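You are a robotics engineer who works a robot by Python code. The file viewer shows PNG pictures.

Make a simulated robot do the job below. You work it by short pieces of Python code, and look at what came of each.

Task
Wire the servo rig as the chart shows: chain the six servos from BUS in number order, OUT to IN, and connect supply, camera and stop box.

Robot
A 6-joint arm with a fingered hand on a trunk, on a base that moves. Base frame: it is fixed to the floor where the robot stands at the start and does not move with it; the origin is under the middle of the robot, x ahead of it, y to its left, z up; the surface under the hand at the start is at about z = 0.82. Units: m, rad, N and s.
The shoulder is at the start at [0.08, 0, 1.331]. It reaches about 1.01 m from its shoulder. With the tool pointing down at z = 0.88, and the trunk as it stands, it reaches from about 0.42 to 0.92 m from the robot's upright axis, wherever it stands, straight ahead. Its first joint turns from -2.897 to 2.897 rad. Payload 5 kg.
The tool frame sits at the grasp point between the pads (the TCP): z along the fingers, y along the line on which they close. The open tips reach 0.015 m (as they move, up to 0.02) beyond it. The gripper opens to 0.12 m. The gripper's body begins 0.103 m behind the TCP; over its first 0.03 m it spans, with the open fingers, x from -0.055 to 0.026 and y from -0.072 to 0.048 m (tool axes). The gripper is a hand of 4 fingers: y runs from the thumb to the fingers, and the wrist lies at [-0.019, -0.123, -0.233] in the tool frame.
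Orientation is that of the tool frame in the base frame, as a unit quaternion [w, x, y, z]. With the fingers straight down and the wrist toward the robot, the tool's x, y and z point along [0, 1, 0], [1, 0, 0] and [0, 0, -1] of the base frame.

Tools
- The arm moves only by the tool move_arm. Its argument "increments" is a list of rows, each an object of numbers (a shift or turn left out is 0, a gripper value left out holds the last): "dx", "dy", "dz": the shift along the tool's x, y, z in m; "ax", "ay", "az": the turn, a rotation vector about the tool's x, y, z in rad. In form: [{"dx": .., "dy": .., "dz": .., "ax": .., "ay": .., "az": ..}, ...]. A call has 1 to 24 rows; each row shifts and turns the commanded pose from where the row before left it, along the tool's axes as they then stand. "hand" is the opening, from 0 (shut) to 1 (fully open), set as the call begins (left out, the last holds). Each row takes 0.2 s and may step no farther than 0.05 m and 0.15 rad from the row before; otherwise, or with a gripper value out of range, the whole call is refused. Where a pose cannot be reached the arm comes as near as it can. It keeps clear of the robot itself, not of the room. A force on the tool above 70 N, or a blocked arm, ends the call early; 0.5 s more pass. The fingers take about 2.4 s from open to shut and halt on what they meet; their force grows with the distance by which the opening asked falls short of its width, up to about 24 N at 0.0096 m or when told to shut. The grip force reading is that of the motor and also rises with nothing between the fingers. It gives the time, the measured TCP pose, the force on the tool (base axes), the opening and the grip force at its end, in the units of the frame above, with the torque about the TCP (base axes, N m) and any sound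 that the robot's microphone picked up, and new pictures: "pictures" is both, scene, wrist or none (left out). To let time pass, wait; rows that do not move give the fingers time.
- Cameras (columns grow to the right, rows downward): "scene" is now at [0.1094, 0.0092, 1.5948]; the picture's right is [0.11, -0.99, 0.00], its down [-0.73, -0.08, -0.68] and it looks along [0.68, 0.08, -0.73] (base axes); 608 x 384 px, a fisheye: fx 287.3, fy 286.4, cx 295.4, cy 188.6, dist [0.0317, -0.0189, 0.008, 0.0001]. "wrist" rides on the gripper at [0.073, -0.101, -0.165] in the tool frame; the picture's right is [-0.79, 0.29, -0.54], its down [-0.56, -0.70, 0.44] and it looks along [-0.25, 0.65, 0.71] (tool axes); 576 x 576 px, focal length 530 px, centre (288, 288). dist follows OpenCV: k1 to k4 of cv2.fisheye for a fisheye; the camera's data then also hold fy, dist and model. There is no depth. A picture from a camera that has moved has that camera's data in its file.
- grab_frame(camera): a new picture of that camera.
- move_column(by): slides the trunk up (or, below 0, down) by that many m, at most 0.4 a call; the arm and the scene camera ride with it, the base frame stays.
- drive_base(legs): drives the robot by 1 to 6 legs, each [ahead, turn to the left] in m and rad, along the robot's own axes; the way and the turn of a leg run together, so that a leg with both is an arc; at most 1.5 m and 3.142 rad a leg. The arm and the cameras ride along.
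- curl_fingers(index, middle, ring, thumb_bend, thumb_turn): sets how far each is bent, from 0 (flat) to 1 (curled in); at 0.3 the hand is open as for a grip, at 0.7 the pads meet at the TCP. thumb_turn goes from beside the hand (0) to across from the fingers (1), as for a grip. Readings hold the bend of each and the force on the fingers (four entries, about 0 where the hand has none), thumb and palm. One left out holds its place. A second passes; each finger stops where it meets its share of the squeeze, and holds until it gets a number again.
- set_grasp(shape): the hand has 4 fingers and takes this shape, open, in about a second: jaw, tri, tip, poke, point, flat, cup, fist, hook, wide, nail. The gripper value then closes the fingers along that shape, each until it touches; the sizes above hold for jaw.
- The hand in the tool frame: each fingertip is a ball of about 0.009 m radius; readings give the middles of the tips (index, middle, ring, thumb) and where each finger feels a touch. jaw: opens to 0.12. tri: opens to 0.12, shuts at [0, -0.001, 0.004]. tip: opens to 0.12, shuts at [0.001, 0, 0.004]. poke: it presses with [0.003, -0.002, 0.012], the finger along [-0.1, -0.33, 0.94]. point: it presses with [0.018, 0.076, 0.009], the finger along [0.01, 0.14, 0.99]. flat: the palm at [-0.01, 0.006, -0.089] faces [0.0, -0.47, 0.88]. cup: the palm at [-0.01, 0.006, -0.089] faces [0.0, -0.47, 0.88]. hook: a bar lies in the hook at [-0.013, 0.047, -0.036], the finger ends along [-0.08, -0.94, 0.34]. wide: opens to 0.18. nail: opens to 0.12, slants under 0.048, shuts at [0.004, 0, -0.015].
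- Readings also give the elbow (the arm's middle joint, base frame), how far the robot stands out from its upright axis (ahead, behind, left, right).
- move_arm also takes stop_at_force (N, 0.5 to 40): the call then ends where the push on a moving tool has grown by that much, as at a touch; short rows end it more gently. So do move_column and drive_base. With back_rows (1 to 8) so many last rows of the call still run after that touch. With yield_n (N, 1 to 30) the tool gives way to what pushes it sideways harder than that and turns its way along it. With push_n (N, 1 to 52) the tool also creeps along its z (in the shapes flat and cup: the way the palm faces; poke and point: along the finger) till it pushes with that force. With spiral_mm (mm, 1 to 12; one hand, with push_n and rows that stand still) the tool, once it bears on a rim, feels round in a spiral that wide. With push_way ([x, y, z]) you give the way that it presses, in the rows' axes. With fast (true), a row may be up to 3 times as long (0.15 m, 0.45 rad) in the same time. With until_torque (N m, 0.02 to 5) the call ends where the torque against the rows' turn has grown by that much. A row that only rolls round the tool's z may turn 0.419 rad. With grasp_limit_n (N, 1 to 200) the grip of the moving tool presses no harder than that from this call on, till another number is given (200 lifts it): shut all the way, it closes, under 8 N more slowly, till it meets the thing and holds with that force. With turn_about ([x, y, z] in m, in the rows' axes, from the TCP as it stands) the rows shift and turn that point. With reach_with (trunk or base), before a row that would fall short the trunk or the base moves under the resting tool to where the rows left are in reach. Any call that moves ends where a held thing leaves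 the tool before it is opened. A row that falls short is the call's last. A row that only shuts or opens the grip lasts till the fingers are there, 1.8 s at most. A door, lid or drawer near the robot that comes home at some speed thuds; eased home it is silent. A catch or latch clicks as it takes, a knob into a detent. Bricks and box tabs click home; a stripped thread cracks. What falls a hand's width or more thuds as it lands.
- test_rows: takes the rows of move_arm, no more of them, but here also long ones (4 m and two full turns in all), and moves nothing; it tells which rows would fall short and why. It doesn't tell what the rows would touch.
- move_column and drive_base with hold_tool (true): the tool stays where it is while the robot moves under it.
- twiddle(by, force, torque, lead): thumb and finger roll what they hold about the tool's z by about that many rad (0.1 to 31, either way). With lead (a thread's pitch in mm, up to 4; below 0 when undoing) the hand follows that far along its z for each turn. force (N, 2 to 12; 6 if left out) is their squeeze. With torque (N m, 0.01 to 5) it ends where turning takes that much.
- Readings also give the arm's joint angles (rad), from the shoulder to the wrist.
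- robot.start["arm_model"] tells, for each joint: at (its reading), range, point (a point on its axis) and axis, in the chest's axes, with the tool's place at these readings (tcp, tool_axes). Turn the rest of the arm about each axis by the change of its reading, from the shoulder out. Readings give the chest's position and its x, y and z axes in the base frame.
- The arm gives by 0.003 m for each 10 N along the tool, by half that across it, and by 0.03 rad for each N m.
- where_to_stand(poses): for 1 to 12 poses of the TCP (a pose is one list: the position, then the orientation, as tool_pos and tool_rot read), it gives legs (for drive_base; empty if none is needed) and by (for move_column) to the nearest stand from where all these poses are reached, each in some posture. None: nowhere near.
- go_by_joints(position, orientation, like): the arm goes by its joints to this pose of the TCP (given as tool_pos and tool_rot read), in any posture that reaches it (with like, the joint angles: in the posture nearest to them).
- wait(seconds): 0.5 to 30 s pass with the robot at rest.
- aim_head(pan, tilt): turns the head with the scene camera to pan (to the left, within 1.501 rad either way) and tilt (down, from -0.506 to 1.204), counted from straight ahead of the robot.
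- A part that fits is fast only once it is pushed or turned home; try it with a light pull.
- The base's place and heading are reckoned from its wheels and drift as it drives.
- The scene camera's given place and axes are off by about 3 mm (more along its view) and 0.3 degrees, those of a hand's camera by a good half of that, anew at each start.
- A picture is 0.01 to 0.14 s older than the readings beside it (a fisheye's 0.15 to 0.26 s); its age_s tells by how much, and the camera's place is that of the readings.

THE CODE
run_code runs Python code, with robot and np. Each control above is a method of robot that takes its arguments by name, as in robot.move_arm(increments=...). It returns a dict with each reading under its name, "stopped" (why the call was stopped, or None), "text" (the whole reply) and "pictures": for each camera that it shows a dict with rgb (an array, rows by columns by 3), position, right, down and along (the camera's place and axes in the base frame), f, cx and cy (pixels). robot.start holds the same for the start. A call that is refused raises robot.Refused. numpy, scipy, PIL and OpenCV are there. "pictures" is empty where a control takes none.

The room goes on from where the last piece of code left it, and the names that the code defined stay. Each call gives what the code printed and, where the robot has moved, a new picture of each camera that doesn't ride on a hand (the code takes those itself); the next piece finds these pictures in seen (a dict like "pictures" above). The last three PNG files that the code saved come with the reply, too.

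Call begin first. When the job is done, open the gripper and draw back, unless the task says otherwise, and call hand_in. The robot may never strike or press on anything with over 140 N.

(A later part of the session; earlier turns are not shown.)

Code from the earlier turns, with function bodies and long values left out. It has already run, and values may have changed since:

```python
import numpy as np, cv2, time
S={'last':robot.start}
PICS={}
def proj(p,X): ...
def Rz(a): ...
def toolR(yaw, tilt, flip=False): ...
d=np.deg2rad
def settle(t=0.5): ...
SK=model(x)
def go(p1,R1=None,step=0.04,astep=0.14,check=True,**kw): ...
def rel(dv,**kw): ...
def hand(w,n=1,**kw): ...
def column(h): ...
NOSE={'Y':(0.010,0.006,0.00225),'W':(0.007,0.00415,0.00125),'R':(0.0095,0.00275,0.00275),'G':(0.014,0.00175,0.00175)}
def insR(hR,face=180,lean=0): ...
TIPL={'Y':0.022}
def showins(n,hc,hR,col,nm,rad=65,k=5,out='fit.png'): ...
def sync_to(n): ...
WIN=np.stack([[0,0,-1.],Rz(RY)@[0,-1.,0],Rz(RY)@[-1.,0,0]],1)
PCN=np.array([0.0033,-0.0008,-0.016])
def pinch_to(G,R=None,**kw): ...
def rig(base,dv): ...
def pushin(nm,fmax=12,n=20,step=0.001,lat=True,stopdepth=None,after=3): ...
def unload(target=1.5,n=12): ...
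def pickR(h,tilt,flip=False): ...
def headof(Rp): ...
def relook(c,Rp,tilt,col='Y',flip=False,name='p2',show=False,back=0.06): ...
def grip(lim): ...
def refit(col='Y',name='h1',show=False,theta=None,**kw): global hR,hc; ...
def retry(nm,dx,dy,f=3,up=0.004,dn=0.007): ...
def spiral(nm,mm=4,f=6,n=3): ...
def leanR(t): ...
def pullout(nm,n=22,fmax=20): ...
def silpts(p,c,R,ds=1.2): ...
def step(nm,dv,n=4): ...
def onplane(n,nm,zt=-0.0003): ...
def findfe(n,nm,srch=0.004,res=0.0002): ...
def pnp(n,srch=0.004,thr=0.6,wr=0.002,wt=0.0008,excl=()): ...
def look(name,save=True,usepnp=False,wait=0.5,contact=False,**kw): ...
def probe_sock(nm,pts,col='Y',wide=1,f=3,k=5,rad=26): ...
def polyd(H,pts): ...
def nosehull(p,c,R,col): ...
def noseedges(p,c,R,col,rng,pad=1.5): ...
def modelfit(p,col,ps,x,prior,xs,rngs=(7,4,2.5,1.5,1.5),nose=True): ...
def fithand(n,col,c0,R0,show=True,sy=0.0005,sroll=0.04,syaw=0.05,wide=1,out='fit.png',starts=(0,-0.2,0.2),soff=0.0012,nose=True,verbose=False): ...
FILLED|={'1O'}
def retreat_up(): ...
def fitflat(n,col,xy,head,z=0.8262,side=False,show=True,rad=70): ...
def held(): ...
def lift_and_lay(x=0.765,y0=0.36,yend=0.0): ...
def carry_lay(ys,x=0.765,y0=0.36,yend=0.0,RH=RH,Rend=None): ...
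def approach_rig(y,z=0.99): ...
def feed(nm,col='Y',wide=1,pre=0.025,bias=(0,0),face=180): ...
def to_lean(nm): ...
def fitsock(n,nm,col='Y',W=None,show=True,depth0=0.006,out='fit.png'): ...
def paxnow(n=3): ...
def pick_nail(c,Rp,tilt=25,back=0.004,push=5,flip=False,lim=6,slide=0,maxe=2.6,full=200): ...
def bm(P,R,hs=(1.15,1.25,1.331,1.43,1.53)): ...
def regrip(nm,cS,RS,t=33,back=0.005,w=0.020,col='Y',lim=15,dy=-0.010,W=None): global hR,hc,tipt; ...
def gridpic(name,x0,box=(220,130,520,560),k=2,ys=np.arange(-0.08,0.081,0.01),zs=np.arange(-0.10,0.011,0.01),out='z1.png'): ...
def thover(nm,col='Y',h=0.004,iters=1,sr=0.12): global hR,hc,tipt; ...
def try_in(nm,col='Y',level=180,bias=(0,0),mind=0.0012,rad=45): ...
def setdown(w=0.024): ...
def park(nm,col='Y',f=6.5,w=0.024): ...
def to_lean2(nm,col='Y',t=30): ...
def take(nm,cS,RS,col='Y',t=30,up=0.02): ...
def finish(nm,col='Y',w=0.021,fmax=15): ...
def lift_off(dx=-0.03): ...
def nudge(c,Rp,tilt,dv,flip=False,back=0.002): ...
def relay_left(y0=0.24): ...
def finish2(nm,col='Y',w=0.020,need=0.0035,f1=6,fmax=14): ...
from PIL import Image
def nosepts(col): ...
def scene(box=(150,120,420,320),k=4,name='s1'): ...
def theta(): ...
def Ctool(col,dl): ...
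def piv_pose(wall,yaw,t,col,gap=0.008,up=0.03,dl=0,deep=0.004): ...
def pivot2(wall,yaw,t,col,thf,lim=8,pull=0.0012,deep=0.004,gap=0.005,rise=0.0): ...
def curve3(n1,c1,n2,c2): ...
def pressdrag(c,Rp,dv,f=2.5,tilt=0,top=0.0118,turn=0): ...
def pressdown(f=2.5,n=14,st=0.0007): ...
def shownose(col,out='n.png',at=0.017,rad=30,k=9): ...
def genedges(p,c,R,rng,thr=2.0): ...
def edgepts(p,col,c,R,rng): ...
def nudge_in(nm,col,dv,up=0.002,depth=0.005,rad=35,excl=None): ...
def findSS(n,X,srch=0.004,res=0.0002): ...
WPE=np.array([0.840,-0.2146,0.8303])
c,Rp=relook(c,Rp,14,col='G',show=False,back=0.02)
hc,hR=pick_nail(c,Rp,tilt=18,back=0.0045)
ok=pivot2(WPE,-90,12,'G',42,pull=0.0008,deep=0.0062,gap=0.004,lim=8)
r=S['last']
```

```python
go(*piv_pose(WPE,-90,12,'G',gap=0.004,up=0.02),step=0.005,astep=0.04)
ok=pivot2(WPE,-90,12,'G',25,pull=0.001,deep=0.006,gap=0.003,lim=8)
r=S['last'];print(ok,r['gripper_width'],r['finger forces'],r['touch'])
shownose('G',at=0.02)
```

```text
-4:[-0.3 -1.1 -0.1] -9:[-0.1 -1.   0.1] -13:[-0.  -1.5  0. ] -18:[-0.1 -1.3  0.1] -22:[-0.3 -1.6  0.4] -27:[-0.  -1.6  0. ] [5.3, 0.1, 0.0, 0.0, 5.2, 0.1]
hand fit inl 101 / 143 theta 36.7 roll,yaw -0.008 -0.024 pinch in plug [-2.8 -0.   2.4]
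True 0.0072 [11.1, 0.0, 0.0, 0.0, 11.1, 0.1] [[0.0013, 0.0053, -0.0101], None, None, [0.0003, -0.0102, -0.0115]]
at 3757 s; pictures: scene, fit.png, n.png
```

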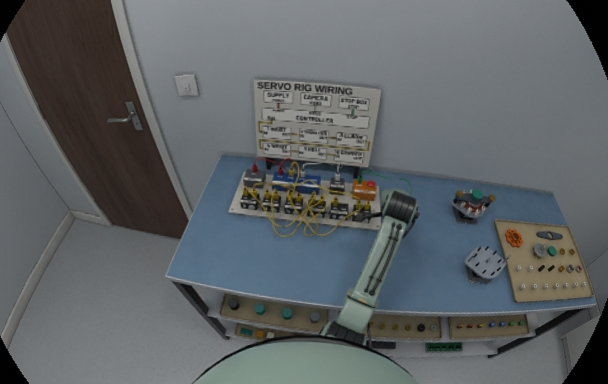

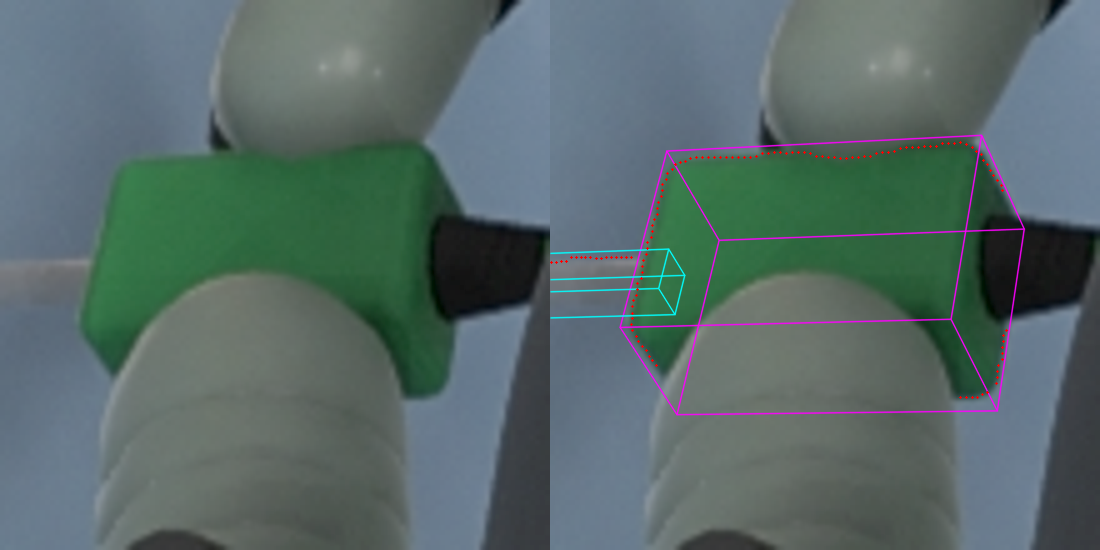

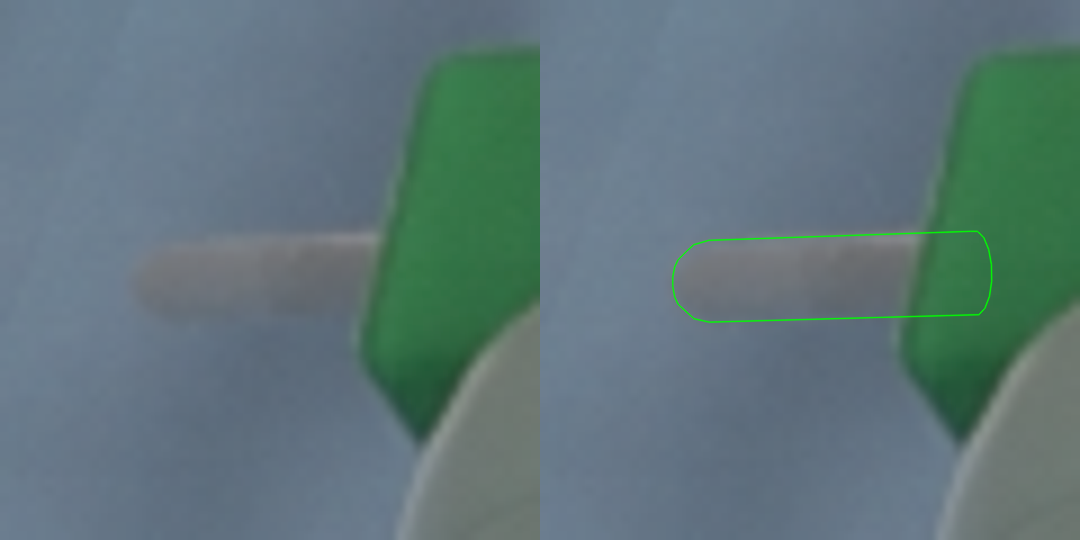

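```python
tipt=hc+hR[:,0]*TIPL['G']
pinch_to([0.86,-0.24,0.99],step=0.008);held()
Ri=insR(hR,95)
go(np.array([0.94,-0.16,1.04])-Ri@tipt,Ri,step=0.008,astep=0.04);held()
go(np.array([0.995,-0.02,1.04])-Ri@tipt,Ri,step=0.008);held();print(settle()['mean force'])
go(rig(SK['CS'],[0,0,0.08])-Ri@tipt,Ri,step=0.006);held()
r=go(rig(SK['CS'],[0,0,0.03])-Ri@tipt,Ri,step=0.004,stop_at_force=3);held()
refit('G');showins('h1',hc,hR,'G','CS',rad=70,k=4)
Image.fromarray(PICS['h1']['rgb']).resize((1152,1152),Image.BICUBIC).save('h1.png')
scene((270,120,420,250),7)
```

```text
[0.11, 0.18, -0.33]
hand fit inl 100 / 154 theta 36.1 roll,yaw -0.001 -0.024 pinch in plug [-2.6 -0.2  2. ]
tip-socket (rig frame, mm) [-0.08  0.45 29.02] axis [-0.002 -0.013 -1.   ] wide [-0.996 -0.084  0.003]
at 3777 s; pictures: scene, fit.png, h1.png, s1.png
```

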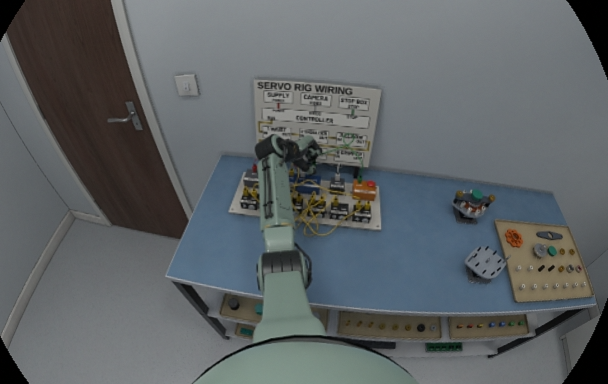

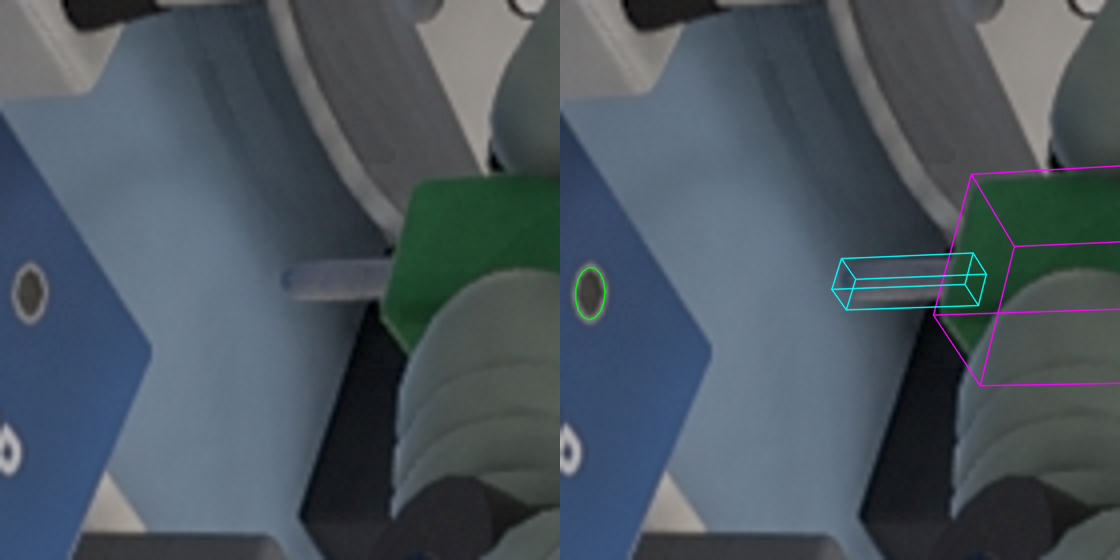

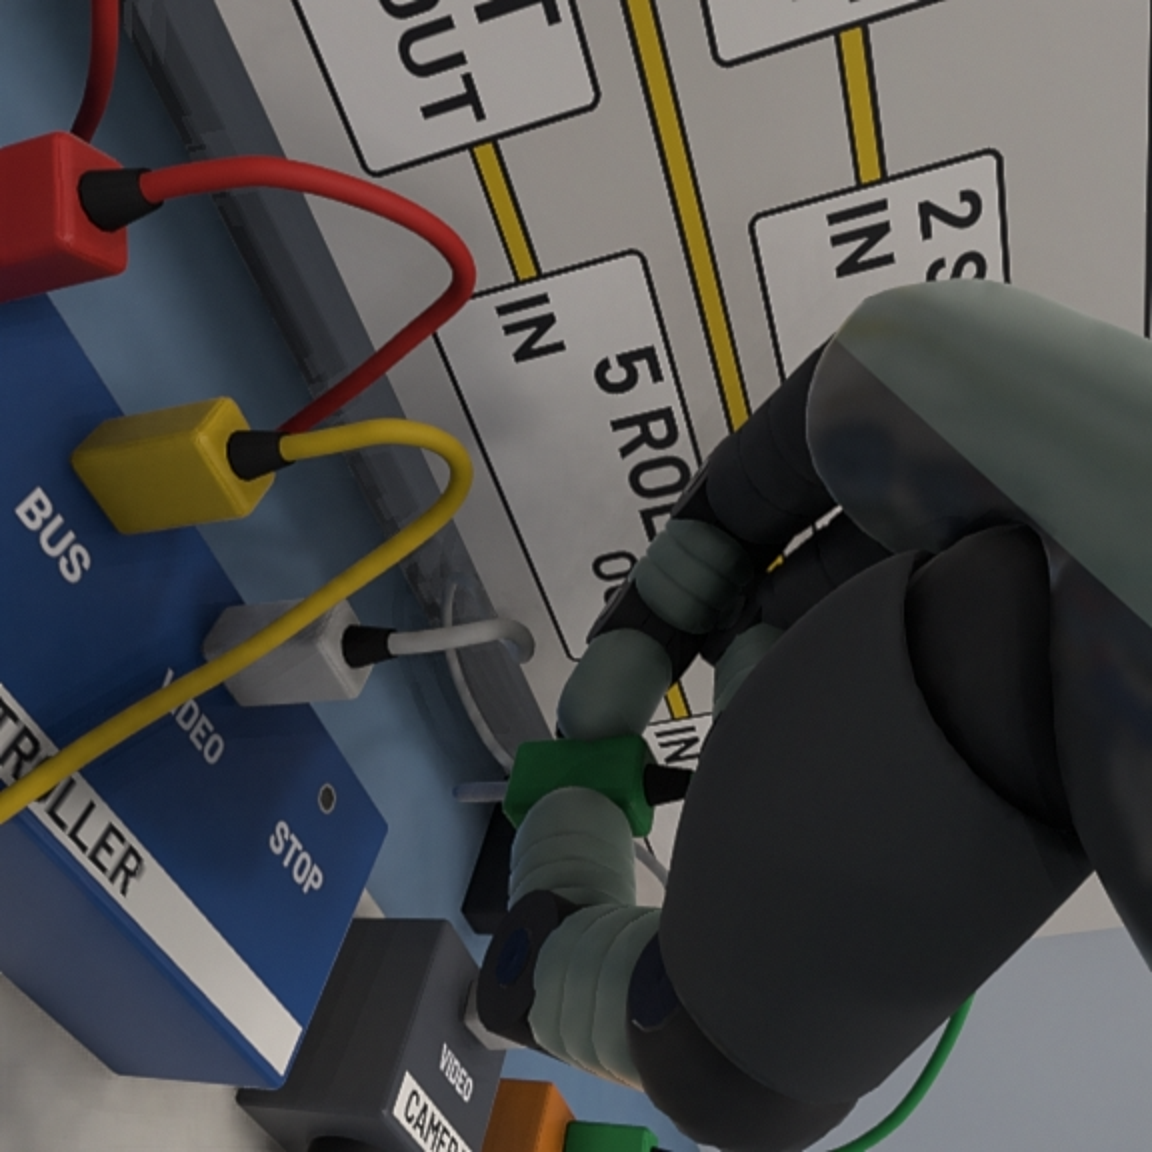

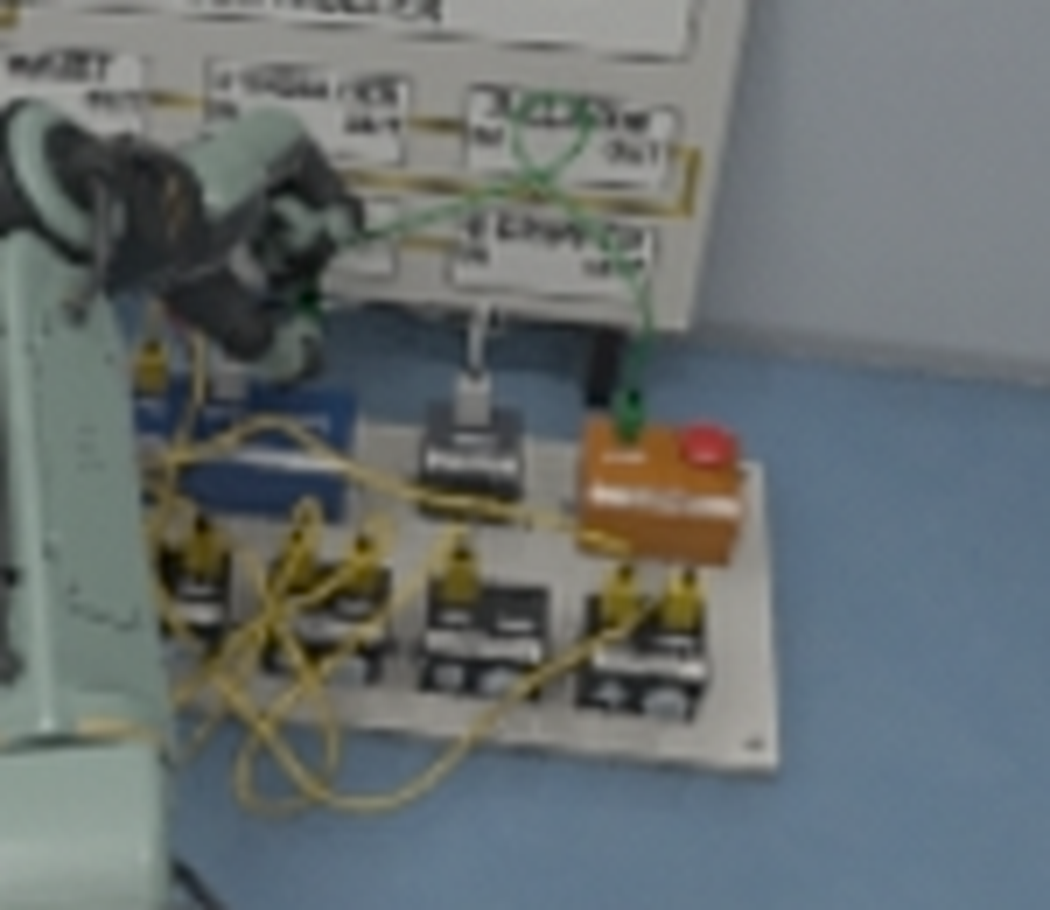

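```python
tipt=hc+hR[:,0]*TIPL['G'];Ri=insR(hR,95)
r=go(rig(SK['CS'],[0,0,0.014])-Ri@tipt,Ri,step=0.003,stop_at_force=3);print(settle()['mean force'])
r=go(rig(SK['CS'],[0,0,0.004])-Ri@tipt,Ri,step=0.002,stop_at_force=3);print(settle()['mean force'])
refit('G');showins('h1',hc,hR,'G','CS',rad=45,k=5)
Image.fromarray(PICS['h1']['rgb']).resize((1152,1152),Image.BICUBIC).save('h1.png')
```

```text
[-0.12, -0.23, -0.01]
[-0.3, 0.01, 0.33]
hand fit inl 110 / 155 theta 36.7 roll,yaw -0.012 -0.024 pinch in plug [-2.7  0.2  2.5]
tip-socket (rig frame, mm) [-0.32  1.13  3.94] axis [-0.     0.012 -1.   ] wide [-0.995 -0.1   -0.   ]
at 3781 s; pictures: scene, fit.png, h1.png
```

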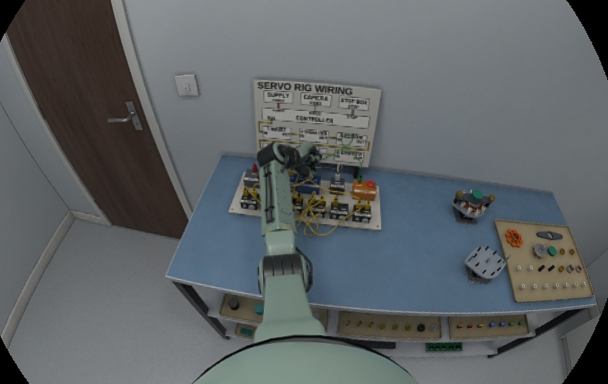

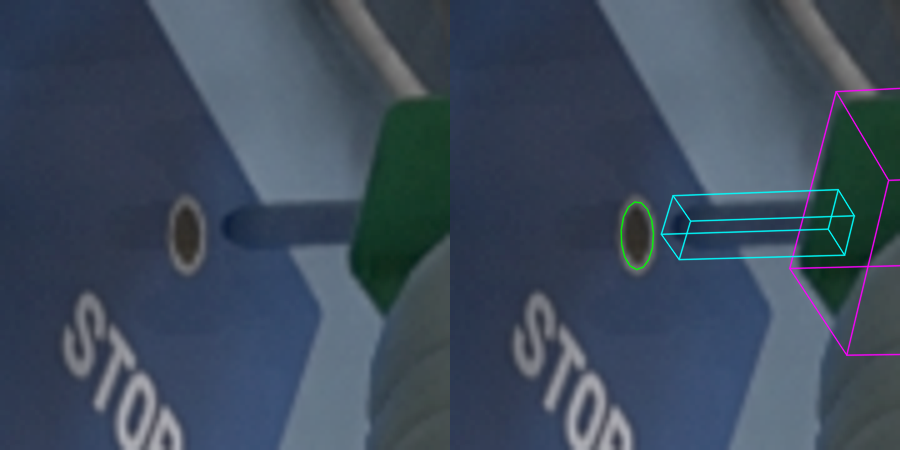

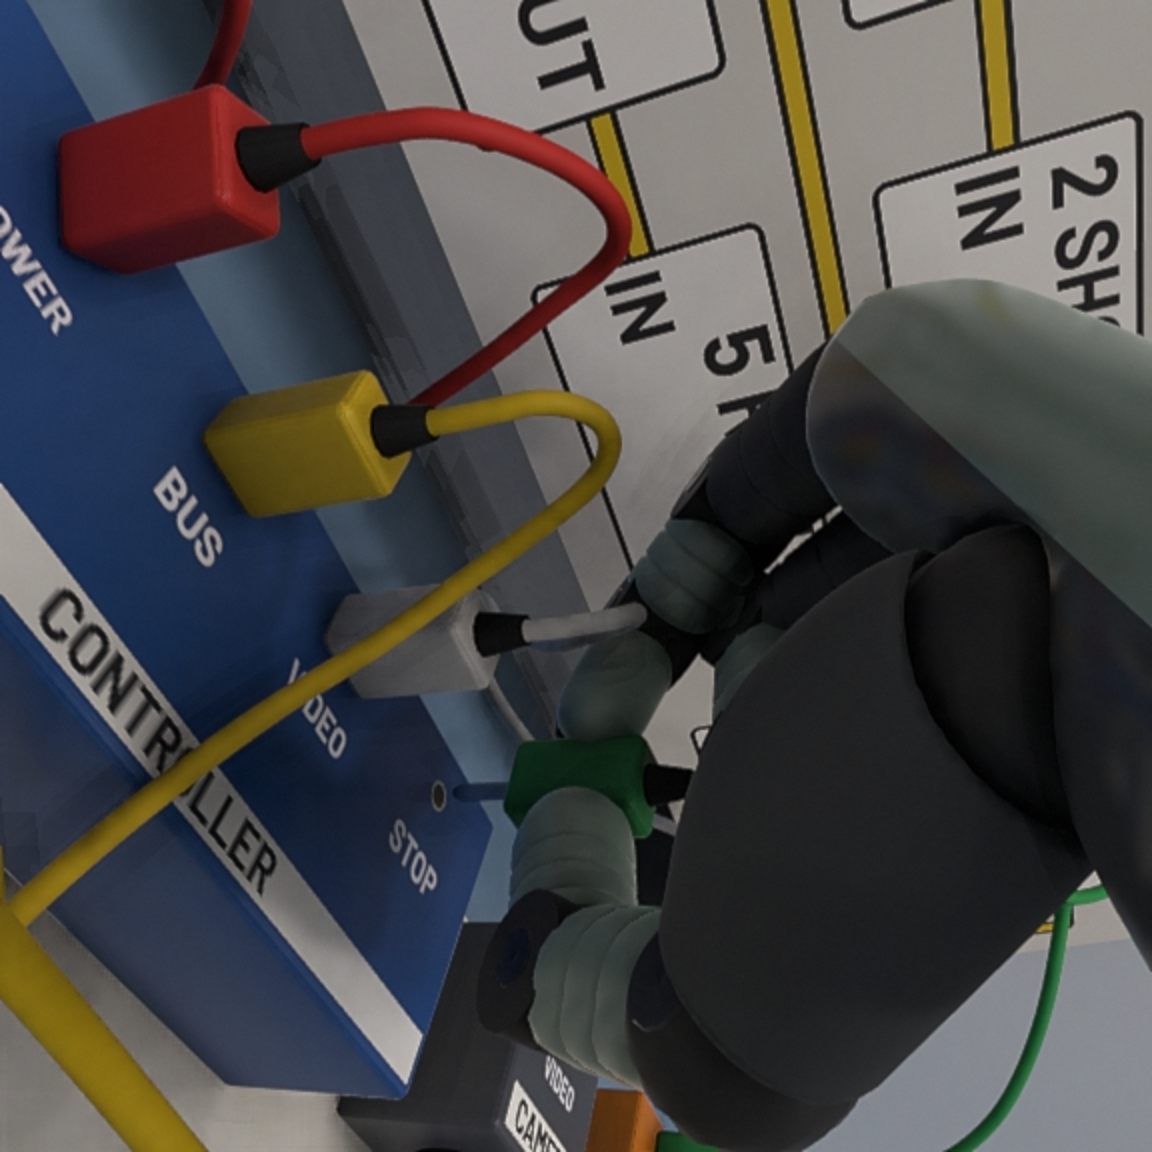

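```python
tipt=hc+hR[:,0]*TIPL['G'];Ri=insR(hR,95)
go(rig(SK['CS'],[0,0,0.003])-Ri@tipt,Ri,step=0.001,free=False)
look('i1',usepnp=True,save=False);sync_to('i1');showins('i1',hc,hR,'G','CS',rad=35,k=6,out='z0.png')
ok=try_in('CS','G',level=95,rad=35);print(ok)
```

```text
tip-socket (rig frame, mm) [-0.23  0.45  2.73] axis [ 0.001  0.003 -1.   ] wide [-0.996 -0.091 -0.001]
t 3787.3 pos [1.0126, 0.0151, 0.8869] F [1.1, 0.1, 1.4] M [-0.01, -0.03, -0.01] w 0.0064 ff [14.5, 0.1, 0.0, 0.1, 13.5, 0.0] stopped stopped in row 19: the force on the tool changed by as much as was asked; the commanded pose now lies on the row's line, as far along as the tool got
tip [-1.6 -0.5 -6. ] F [1.1, 0.1, 1.4] None ff [14.5, 0.1, 0.0, 0.1, 13.5, 0.0] w 0.0064 stop True
tip-socket (rig frame, mm) [-0.82 -0.48 -4.31] axis [ 0.002 -0.005 -1.   ] wide [-0.997 -0.081 -0.002]
[0.82, -0.23, 0.44]
True
at 3788 s; pictures: scene, z0.png, z1.png
```

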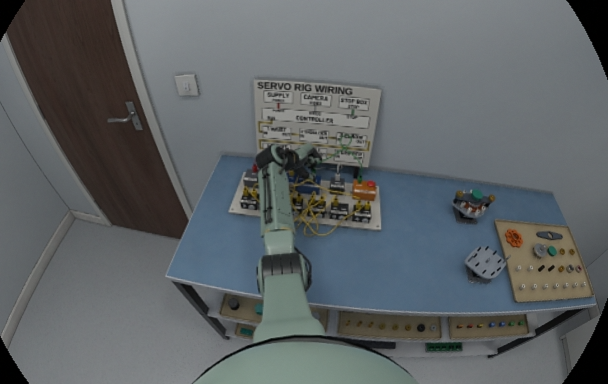

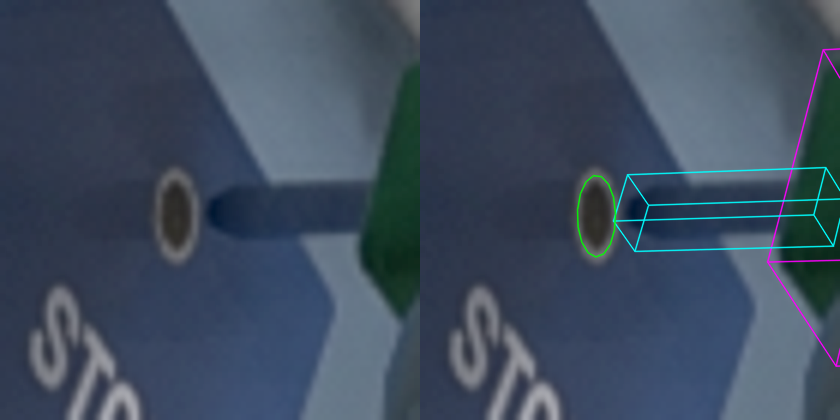

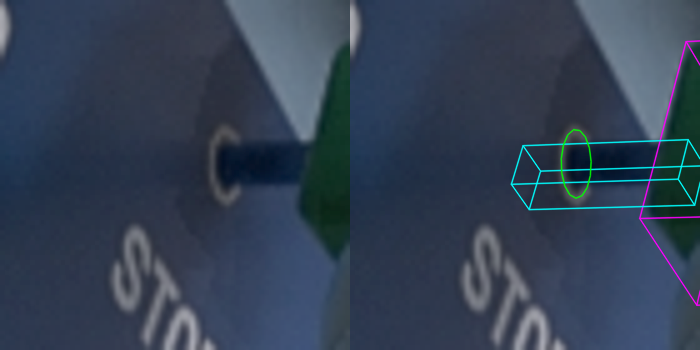

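```python
ok=pushin('CS',fmax=13,n=24,after=4)
look('p1',usepnp=True,contact=True,save=False,excl=('CS',));fitsock('p1','CS','G',W=Rz(d(-85))@WIN,depth0=0.013)
Image.fromarray(PICS['p1']['rgb']).resize((1152,1152),Image.BICUBIC).save('h1.png')
```

```text
-6.3:(-0.0 -0.1 2.1) | -7.0:(0.4 0.3 2.4) | -7.5:(0.2 0.8 0.5) | -7.6:(0.6 0.4 1.7) | -9.2:(0.3 1.0 2.8) | -8.9:(0.4 0.8 2.3) | -8.5:(0.5 1.0 4.3) | -8.8:(-0.2 1.3 5.4) | -8.9:(0.1 -0.1 5.9) | -10.1:(-0.2 0.4 6.5) | -10.2:(-0.4 -0.3 7.9) | -12.1:(-1.2 0.4 9.2) | -14.7:(-0.4 -0.5 7.1) | -14.9:(-0.7 0.0 7.0)heard: snap | -15.1:(-0.7 -0.8 7.2) | -15.1:(-0.2 -0.6 9.0) | -15.1:(-1.6 -0.0 10.4) | -15.3:(-1.8 -0.1 11.8)
ff [24.4, 0.0, 0.1, 0.0, 26.7, 0.1] stopped None snap True
in socket CS depth mm 13.5 axis [-0.007  0.002 -1.   ] inl 20 27
at 3806 s; pictures: scene, fit.png, h1.png
```

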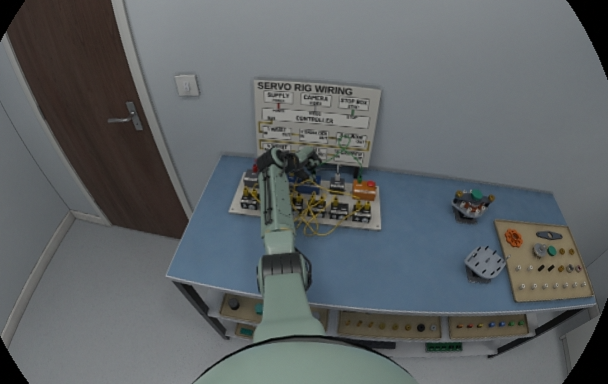

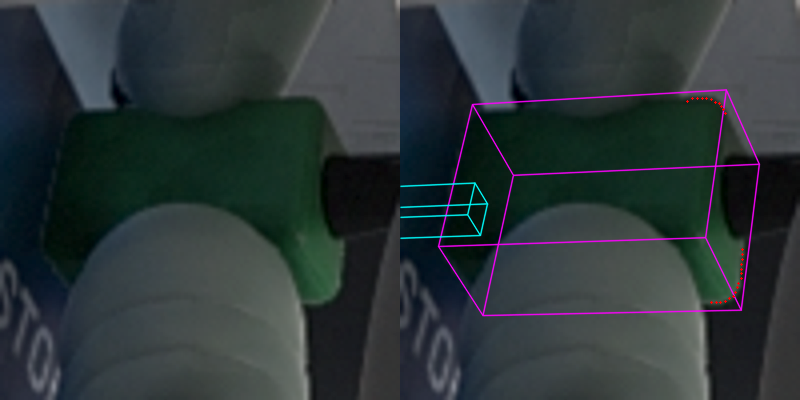

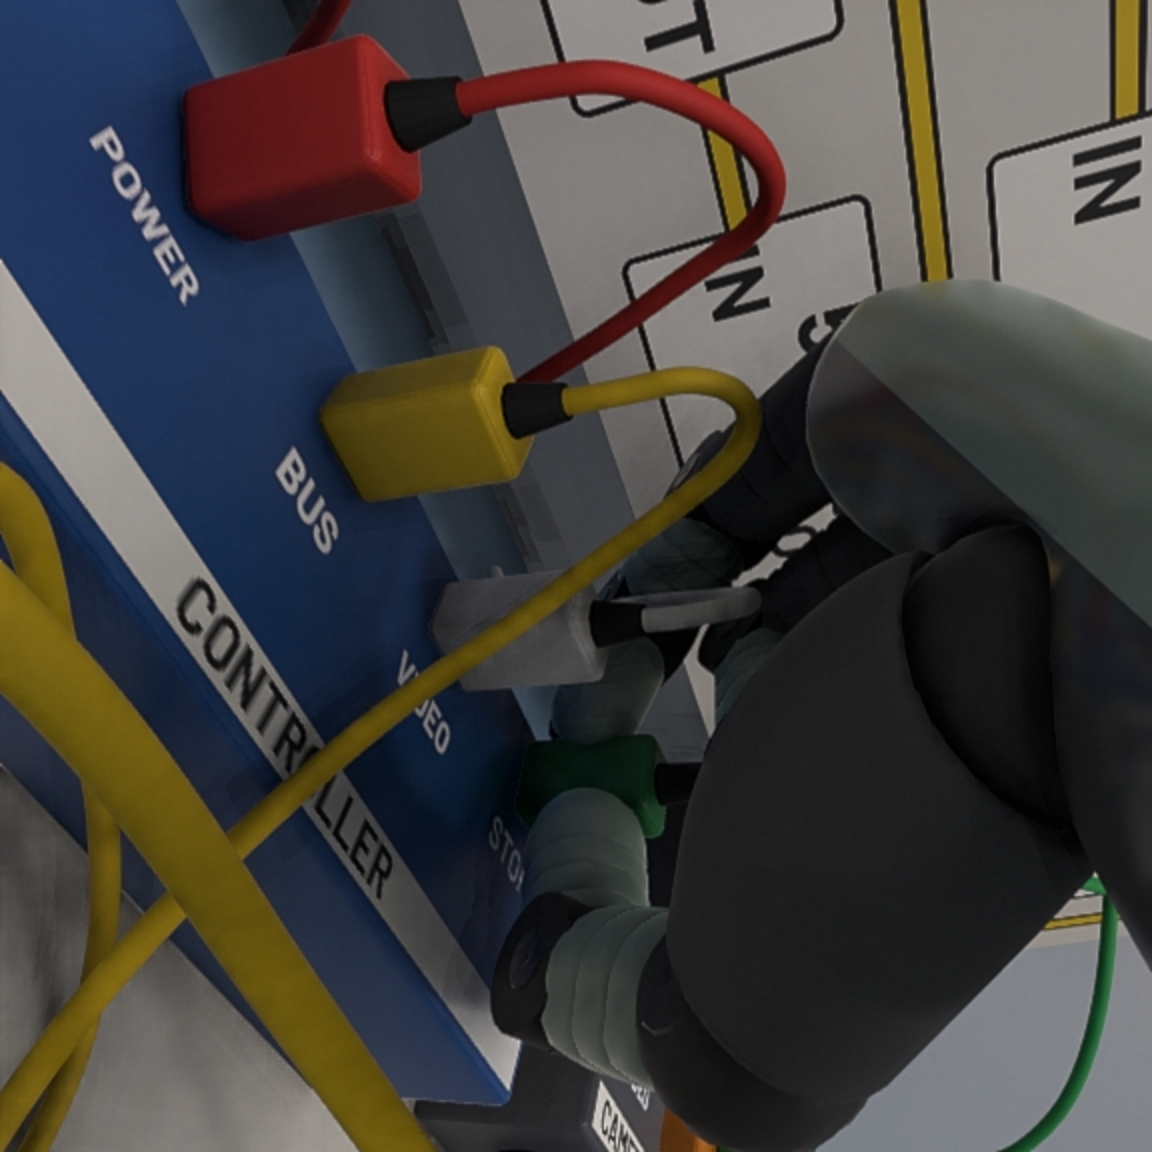

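```python
FILLED.add('CS');unload();hand(0.021,4)
for dv,st in (([0,0,0.012],0.002),([0,-0.001,0.015],0.002),([0,-0.001,0.015],0.003)):
    r=rel(dv,step=st,stop_at_force=3);m=settle()['mean force'];print(r['stopped'],m)
    if r['stopped'] or np.linalg.norm(m)>1.5: break
look('r1',usepnp=True,save=False);sync_to('r1');fitsock('r1','CS','G',W=Rz(d(-85))@WIN,depth0=0.013)
Image.fromarray(PICS['r1']['rgb']).resize((1152,1152),Image.BICUBIC).save('h1.png')
scene((270,120,420,250),7)
```

```text
t 3807.3 pos [1.0138, 0.0168, 0.8776] F [-0.3, -1.3, 6.8] M [0.11, -0.02, -0.01] w 0.0055 ff [24.9, 0.0, 0.1, 0.0, 24.2, 0.0] stopped None
None [0.27, -0.15, 0.14]
None [0.1, 0.23, 0.04]
None [-0.16, -0.05, -0.34]
in socket CS depth mm 13.8 axis [-0.022  0.046 -0.999] inl 131 156
at 3819 s; pictures: scene, fit.png, h1.png, s1.png
```

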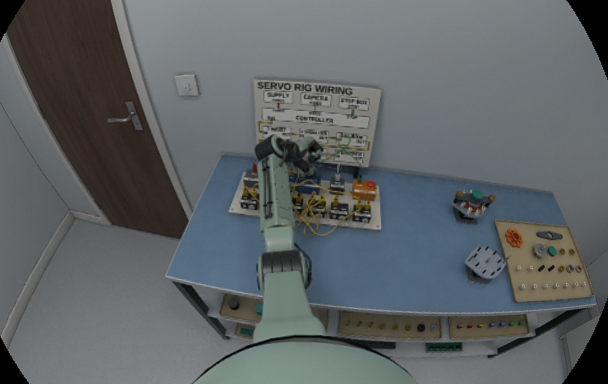

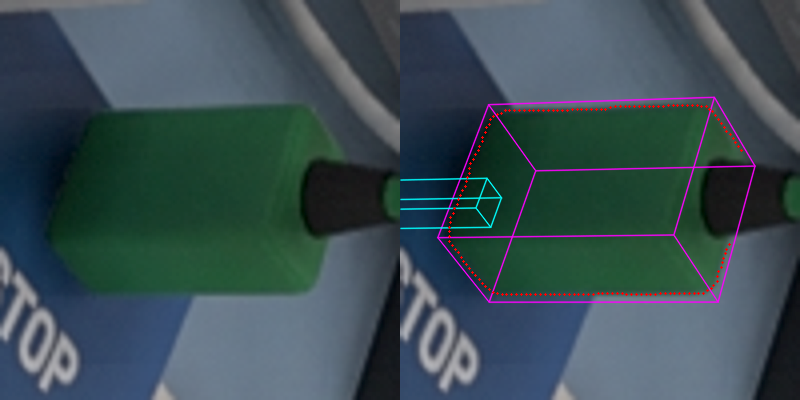

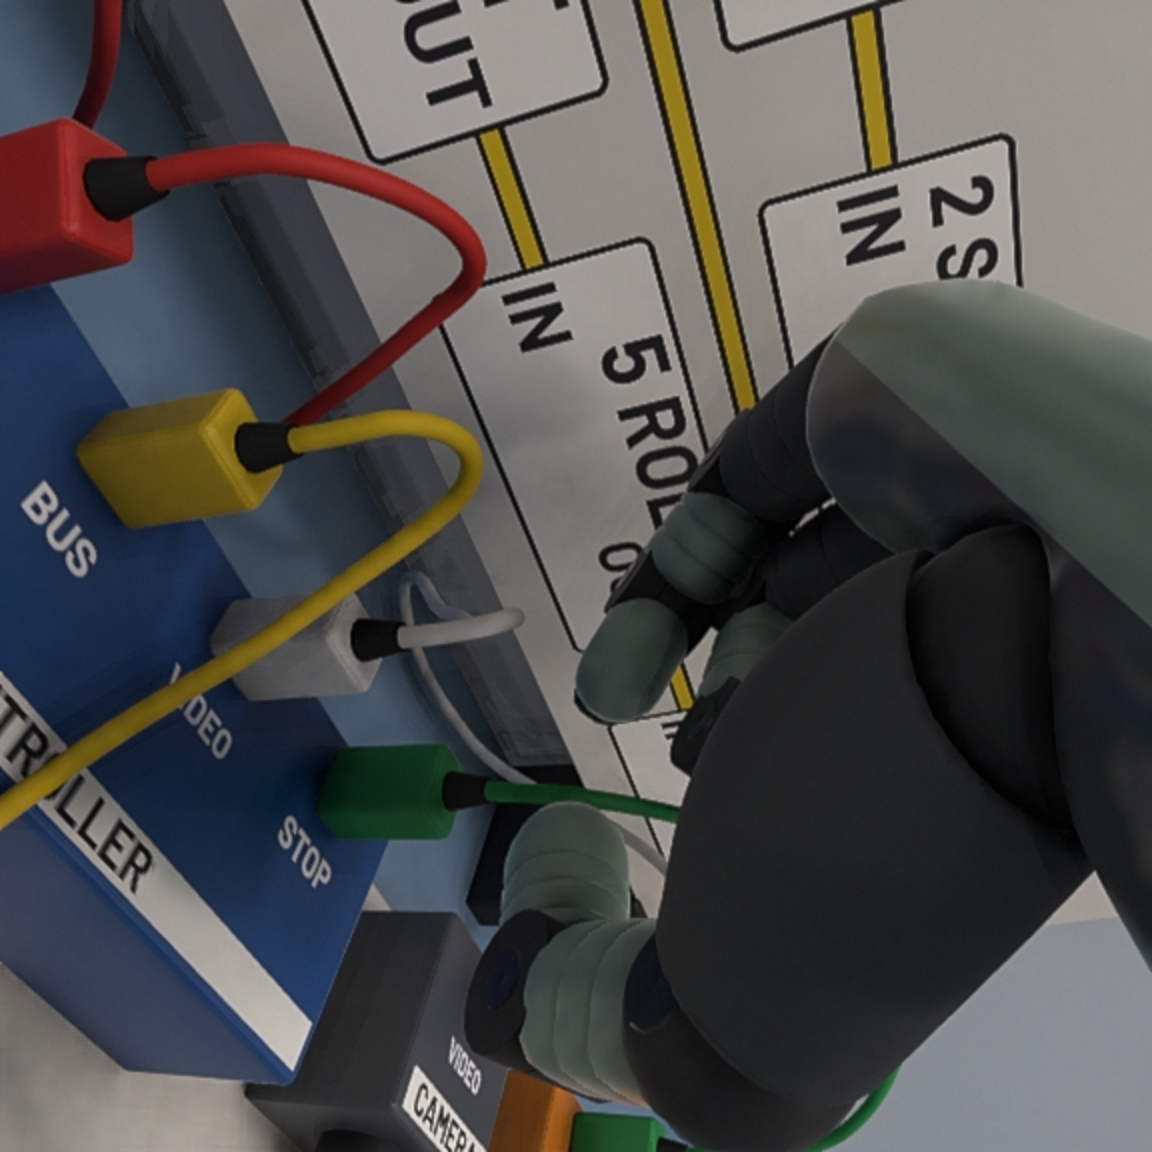

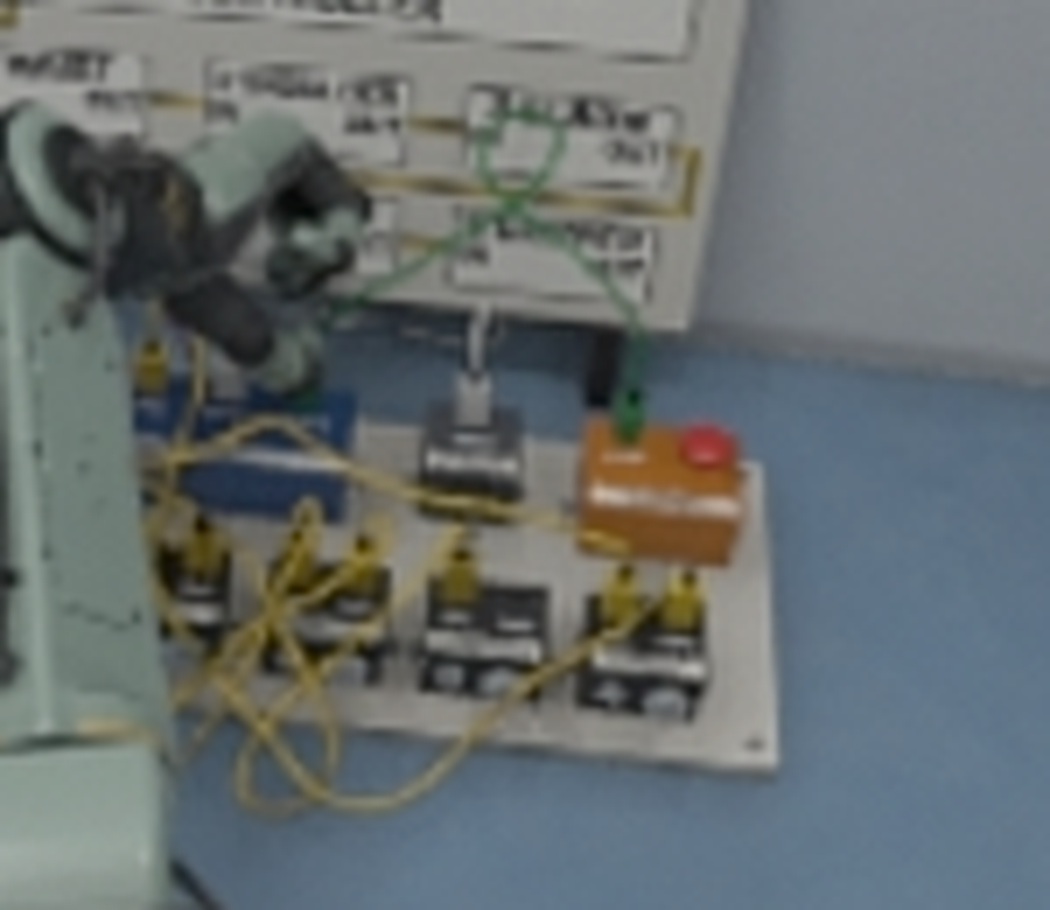

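```python
r=rel([0,0.025,0.035],step=0.004,stop_at_force=3);r=rel([-0.02,0.02,0.05],step=0.006,stop_at_force=3);print(r['stopped'])
S['pc']=PCN.copy()
pinch_to([0.88,0.12,1.07],toolR(d(-45),d(40),True),step=0.012,astep=0.06)
VIEWS=[]
for i,y in enumerate((0.22,0.12,0.02,-0.08,-0.16)):
    R=toolR(d(-35),d(42),True)
    pinch_to([0.90,y,1.0],R,step=0.012,astep=0.06,stop_at_force=3)
    n='v%d'%i;look(n,usepnp=True,save=False);VIEWS.append(n)
Image.fromarray(np.hstack([np.rot90(PICS[n]['rgb'][:,:400],1) for n in VIEWS[:3]])).save('va.png')
Image.fromarray(np.hstack([np.rot90(PICS[n]['rgb'][:,:400],1) for n in VIEWS[2:]])).save('vb.png')
```

```text
None
at 3853 s; pictures: scene, va.png, vb.png
```

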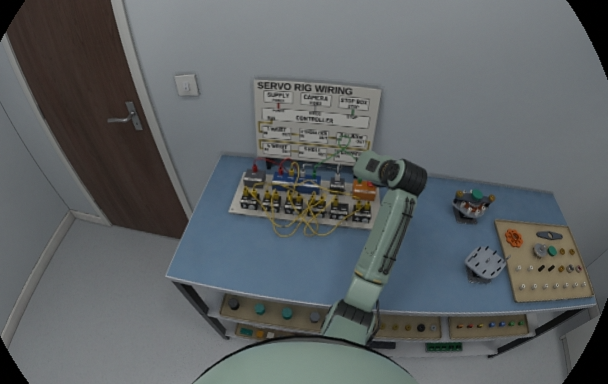

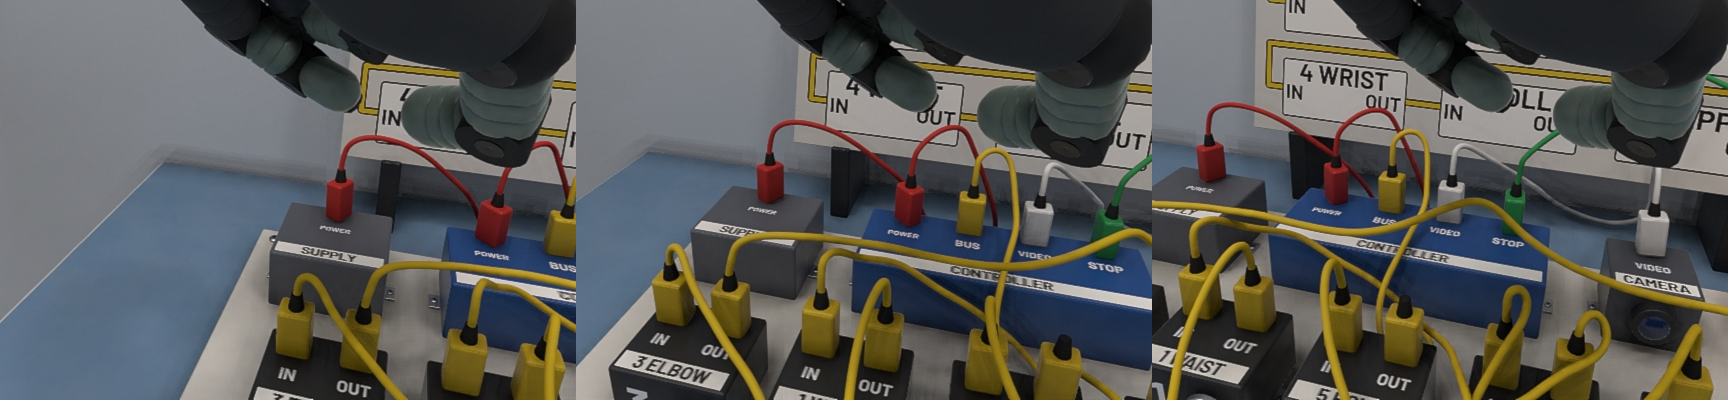

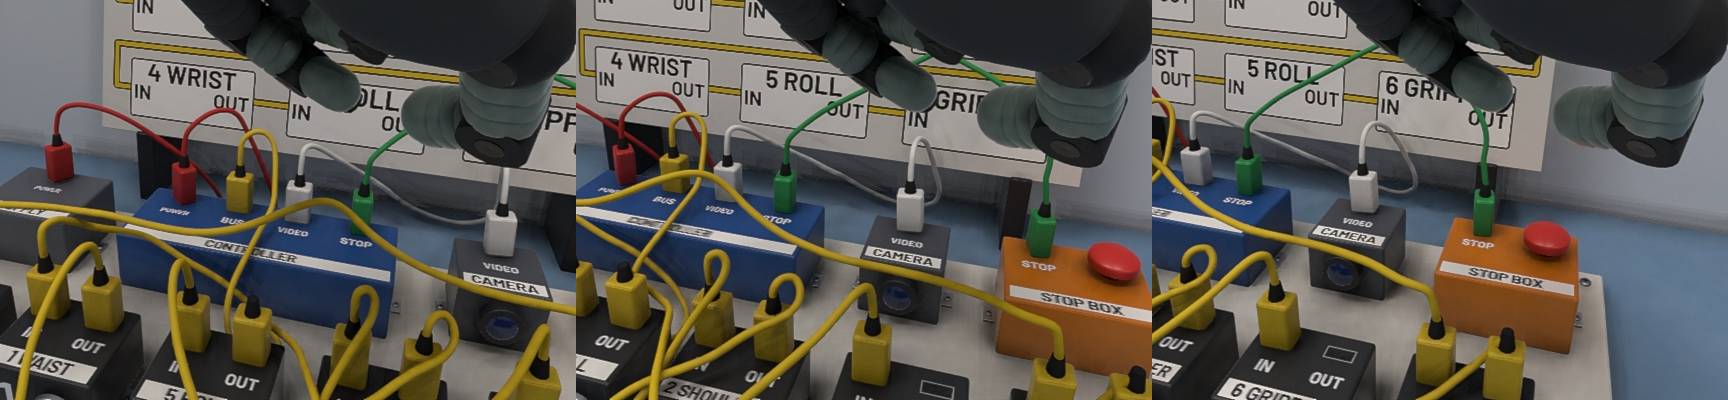

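```python
R=toolR(d(-35),d(45),True)
pinch_to([0.78,-0.16,1.0],R,step=0.012,astep=0.06,stop_at_force=3)
LOW=[]
for i,y in enumerate((-0.15,-0.07,0.01,0.09,0.17,0.24)):
    try: pinch_to([0.785,y,0.925],R,step=0.012,astep=0.06,stop_at_force=3)
    except RuntimeError as e: print(y,e);continue
    n='w%d'%i;look(n,usepnp=True,save=False);LOW.append(n)
import io,contextlib
COL={'SP':'R','CP':'R','CV':'W','KV':'W','CS':'G','SS':'G'};ROLL={'SP':60,'CP':-45,'CS':-85,'SS':-80}
for nm in ['BUS','1I','1O','2I','2O','3I','3O','4I','4O','5I','5O','6I','SP','CP','KV','CV','SS','CS']:
    col=COL.get(nm,'Y');o=[]
    for n in LOW+VIEWS:
        p=PICS[n];uv=proj(p,SK[nm]+[0,0,0.012])[0]
        if not(35<uv[0]<(300 if uv[1]>300 else 330) and 35<uv[1]<541): continue
        with contextlib.redirect_stdout(io.StringIO()) as f:
            try: c,Rr,dep=fitsock(n,nm,col,W=Rz(d(ROLL.get(nm,0)))@WIN,depth0=0.008,show=False)
            except Exception as e: continue
        inl=int(f.getvalue().split()[-2]);o.append((inl,round(dep*1e3,1),round(float(np.rad2deg(np.arccos(-Rr[2,0]))),1)))
    o.sort(reverse=True);print(nm,'full',NOSE[col][0]*1e3,[(b,t) for a,b,t in o[:5]],[a for a,b,t in o[:5]])
Image.fromarray(np.vstack([np.hstack([np.rot90(PICS[n]['rgb'][:,:360],1) for n in LOW[::-1][k:k+3]]) for k in (0,3)])).save('va.png')
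```

```text
BUS full 9.0 [(np.float64(8.6), 0.5), (np.float64(8.6), 1.5), (np.float64(8.5), 1.3)] [94, 87, 57]
1I full 9.0 [(np.float64(9.1), 3.6), (np.float64(8.9), 1.5), (np.float64(8.3), 1.3), (np.float64(8.2), 0.4), (np.float64(9.0), 2.9)] [128, 113, 89, 76, 75]
1O full 9.0 [(np.float64(9.0), 1.5), (np.float64(8.2), 0.7), (np.float64(8.1), 0.9), (np.float64(8.2), 0.2), (np.float64(9.1), 2.5)] [114, 89, 76, 72, 65]
2I full 9.0 [(np.float64(9.2), 2.8), (np.float64(8.7), 1.5), (np.float64(8.3), 1.4), (np.float64(8.2), 1.2), (np.float64(8.1), 1.8)] [100, 81, 61, 35, 31]
2O full 9.0 [(np.float64(9.2), 2.6), (np.float64(8.9), 2.3), (np.float64(8.4), 0.9), (np.float64(8.4), 1.4), (np.float64(8.3), 1.2)] [80, 75, 73, 60, 38]
3I full 9.0 [(np.float64(9.0), 0.6), (np.float64(8.3), 1.0), (np.float64(8.2), 0.9), (np.float64(8.8), 1.5), (np.float64(8.3), 0.6)] [104, 87, 85, 78, 72]
3O full 9.0 [(np.float64(9.0), 2.2), (np.float64(9.3), 2.7), (np.float64(8.3), 0.8), (np.float64(8.4), 1.2), (np.float64(8.2), 0.7)] [94, 85, 70, 64, 56]
4I full 9.0 [(np.float64(9.2), 2.0), (np.float64(7.8), 0.2), (np.float64(8.9), 0.3)] [77, 24, 3]
4O full 9.0 [(np.float64(8.2), 0.9)] [30]
5I full 9.0 [(np.float64(9.2), 2.0), (np.float64(9.2), 4.3), (np.float64(8.4), 0.5), (np.float64(8.3), 0.6), (np.float64(8.5), 1.8)] [85, 81, 62, 41, 36]
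5O full 9.0 [(np.float64(9.1), 2.3), (np.float64(9.0), 1.9), (np.float64(8.4), 0.4), (np.float64(8.3), 1.2), (np.float64(8.3), 0.4)] [100, 92, 68, 59, 51]
6I full 9.0 [(np.float64(9.0), 2.6), (np.float64(9.1), 2.2), (np.float64(8.2), 1.2), (np.float64(8.2), 1.2), (np.float64(3.0), 0.0)] [116, 114, 97, 76, 0]
SP full 9.9 [(np.float64(8.5), 1.6), (np.float64(8.7), 3.0), (np.float64(8.7), 2.8)] [87, 84, 73]
CP full 9.9 [(np.float64(9.4), 3.1), (np.float64(9.5), 1.6), (np.float64(9.3), 0.7), (np.float64(8.8), 2.2)] [84, 79, 69, 48]
KV full 7.0 [(np.float64(5.2), 5.0), (np.float64(5.3), 4.7), (np.float64(5.6), 3.9)] [76, 73, 62]
CV full 7.0 [(np.float64(6.5), 1.0), (np.float64(6.5), 0.9), (np.float64(6.4), 1.6), (np.float64(6.5), 1.6)] [66, 66, 54, 47]
SS full 14.0 [(np.float64(13.5), 0.5), (np.float64(13.5), 0.4)] [87, 78]
CS full 14.0 [(np.float64(13.6), 1.2), (np.float64(13.6), 2.1), (np.float64(13.5), 0.9), (np.float64(13.5), 1.6)] [81, 73, 65, 62]
at 3882 s; pictures: scene, va.png
```

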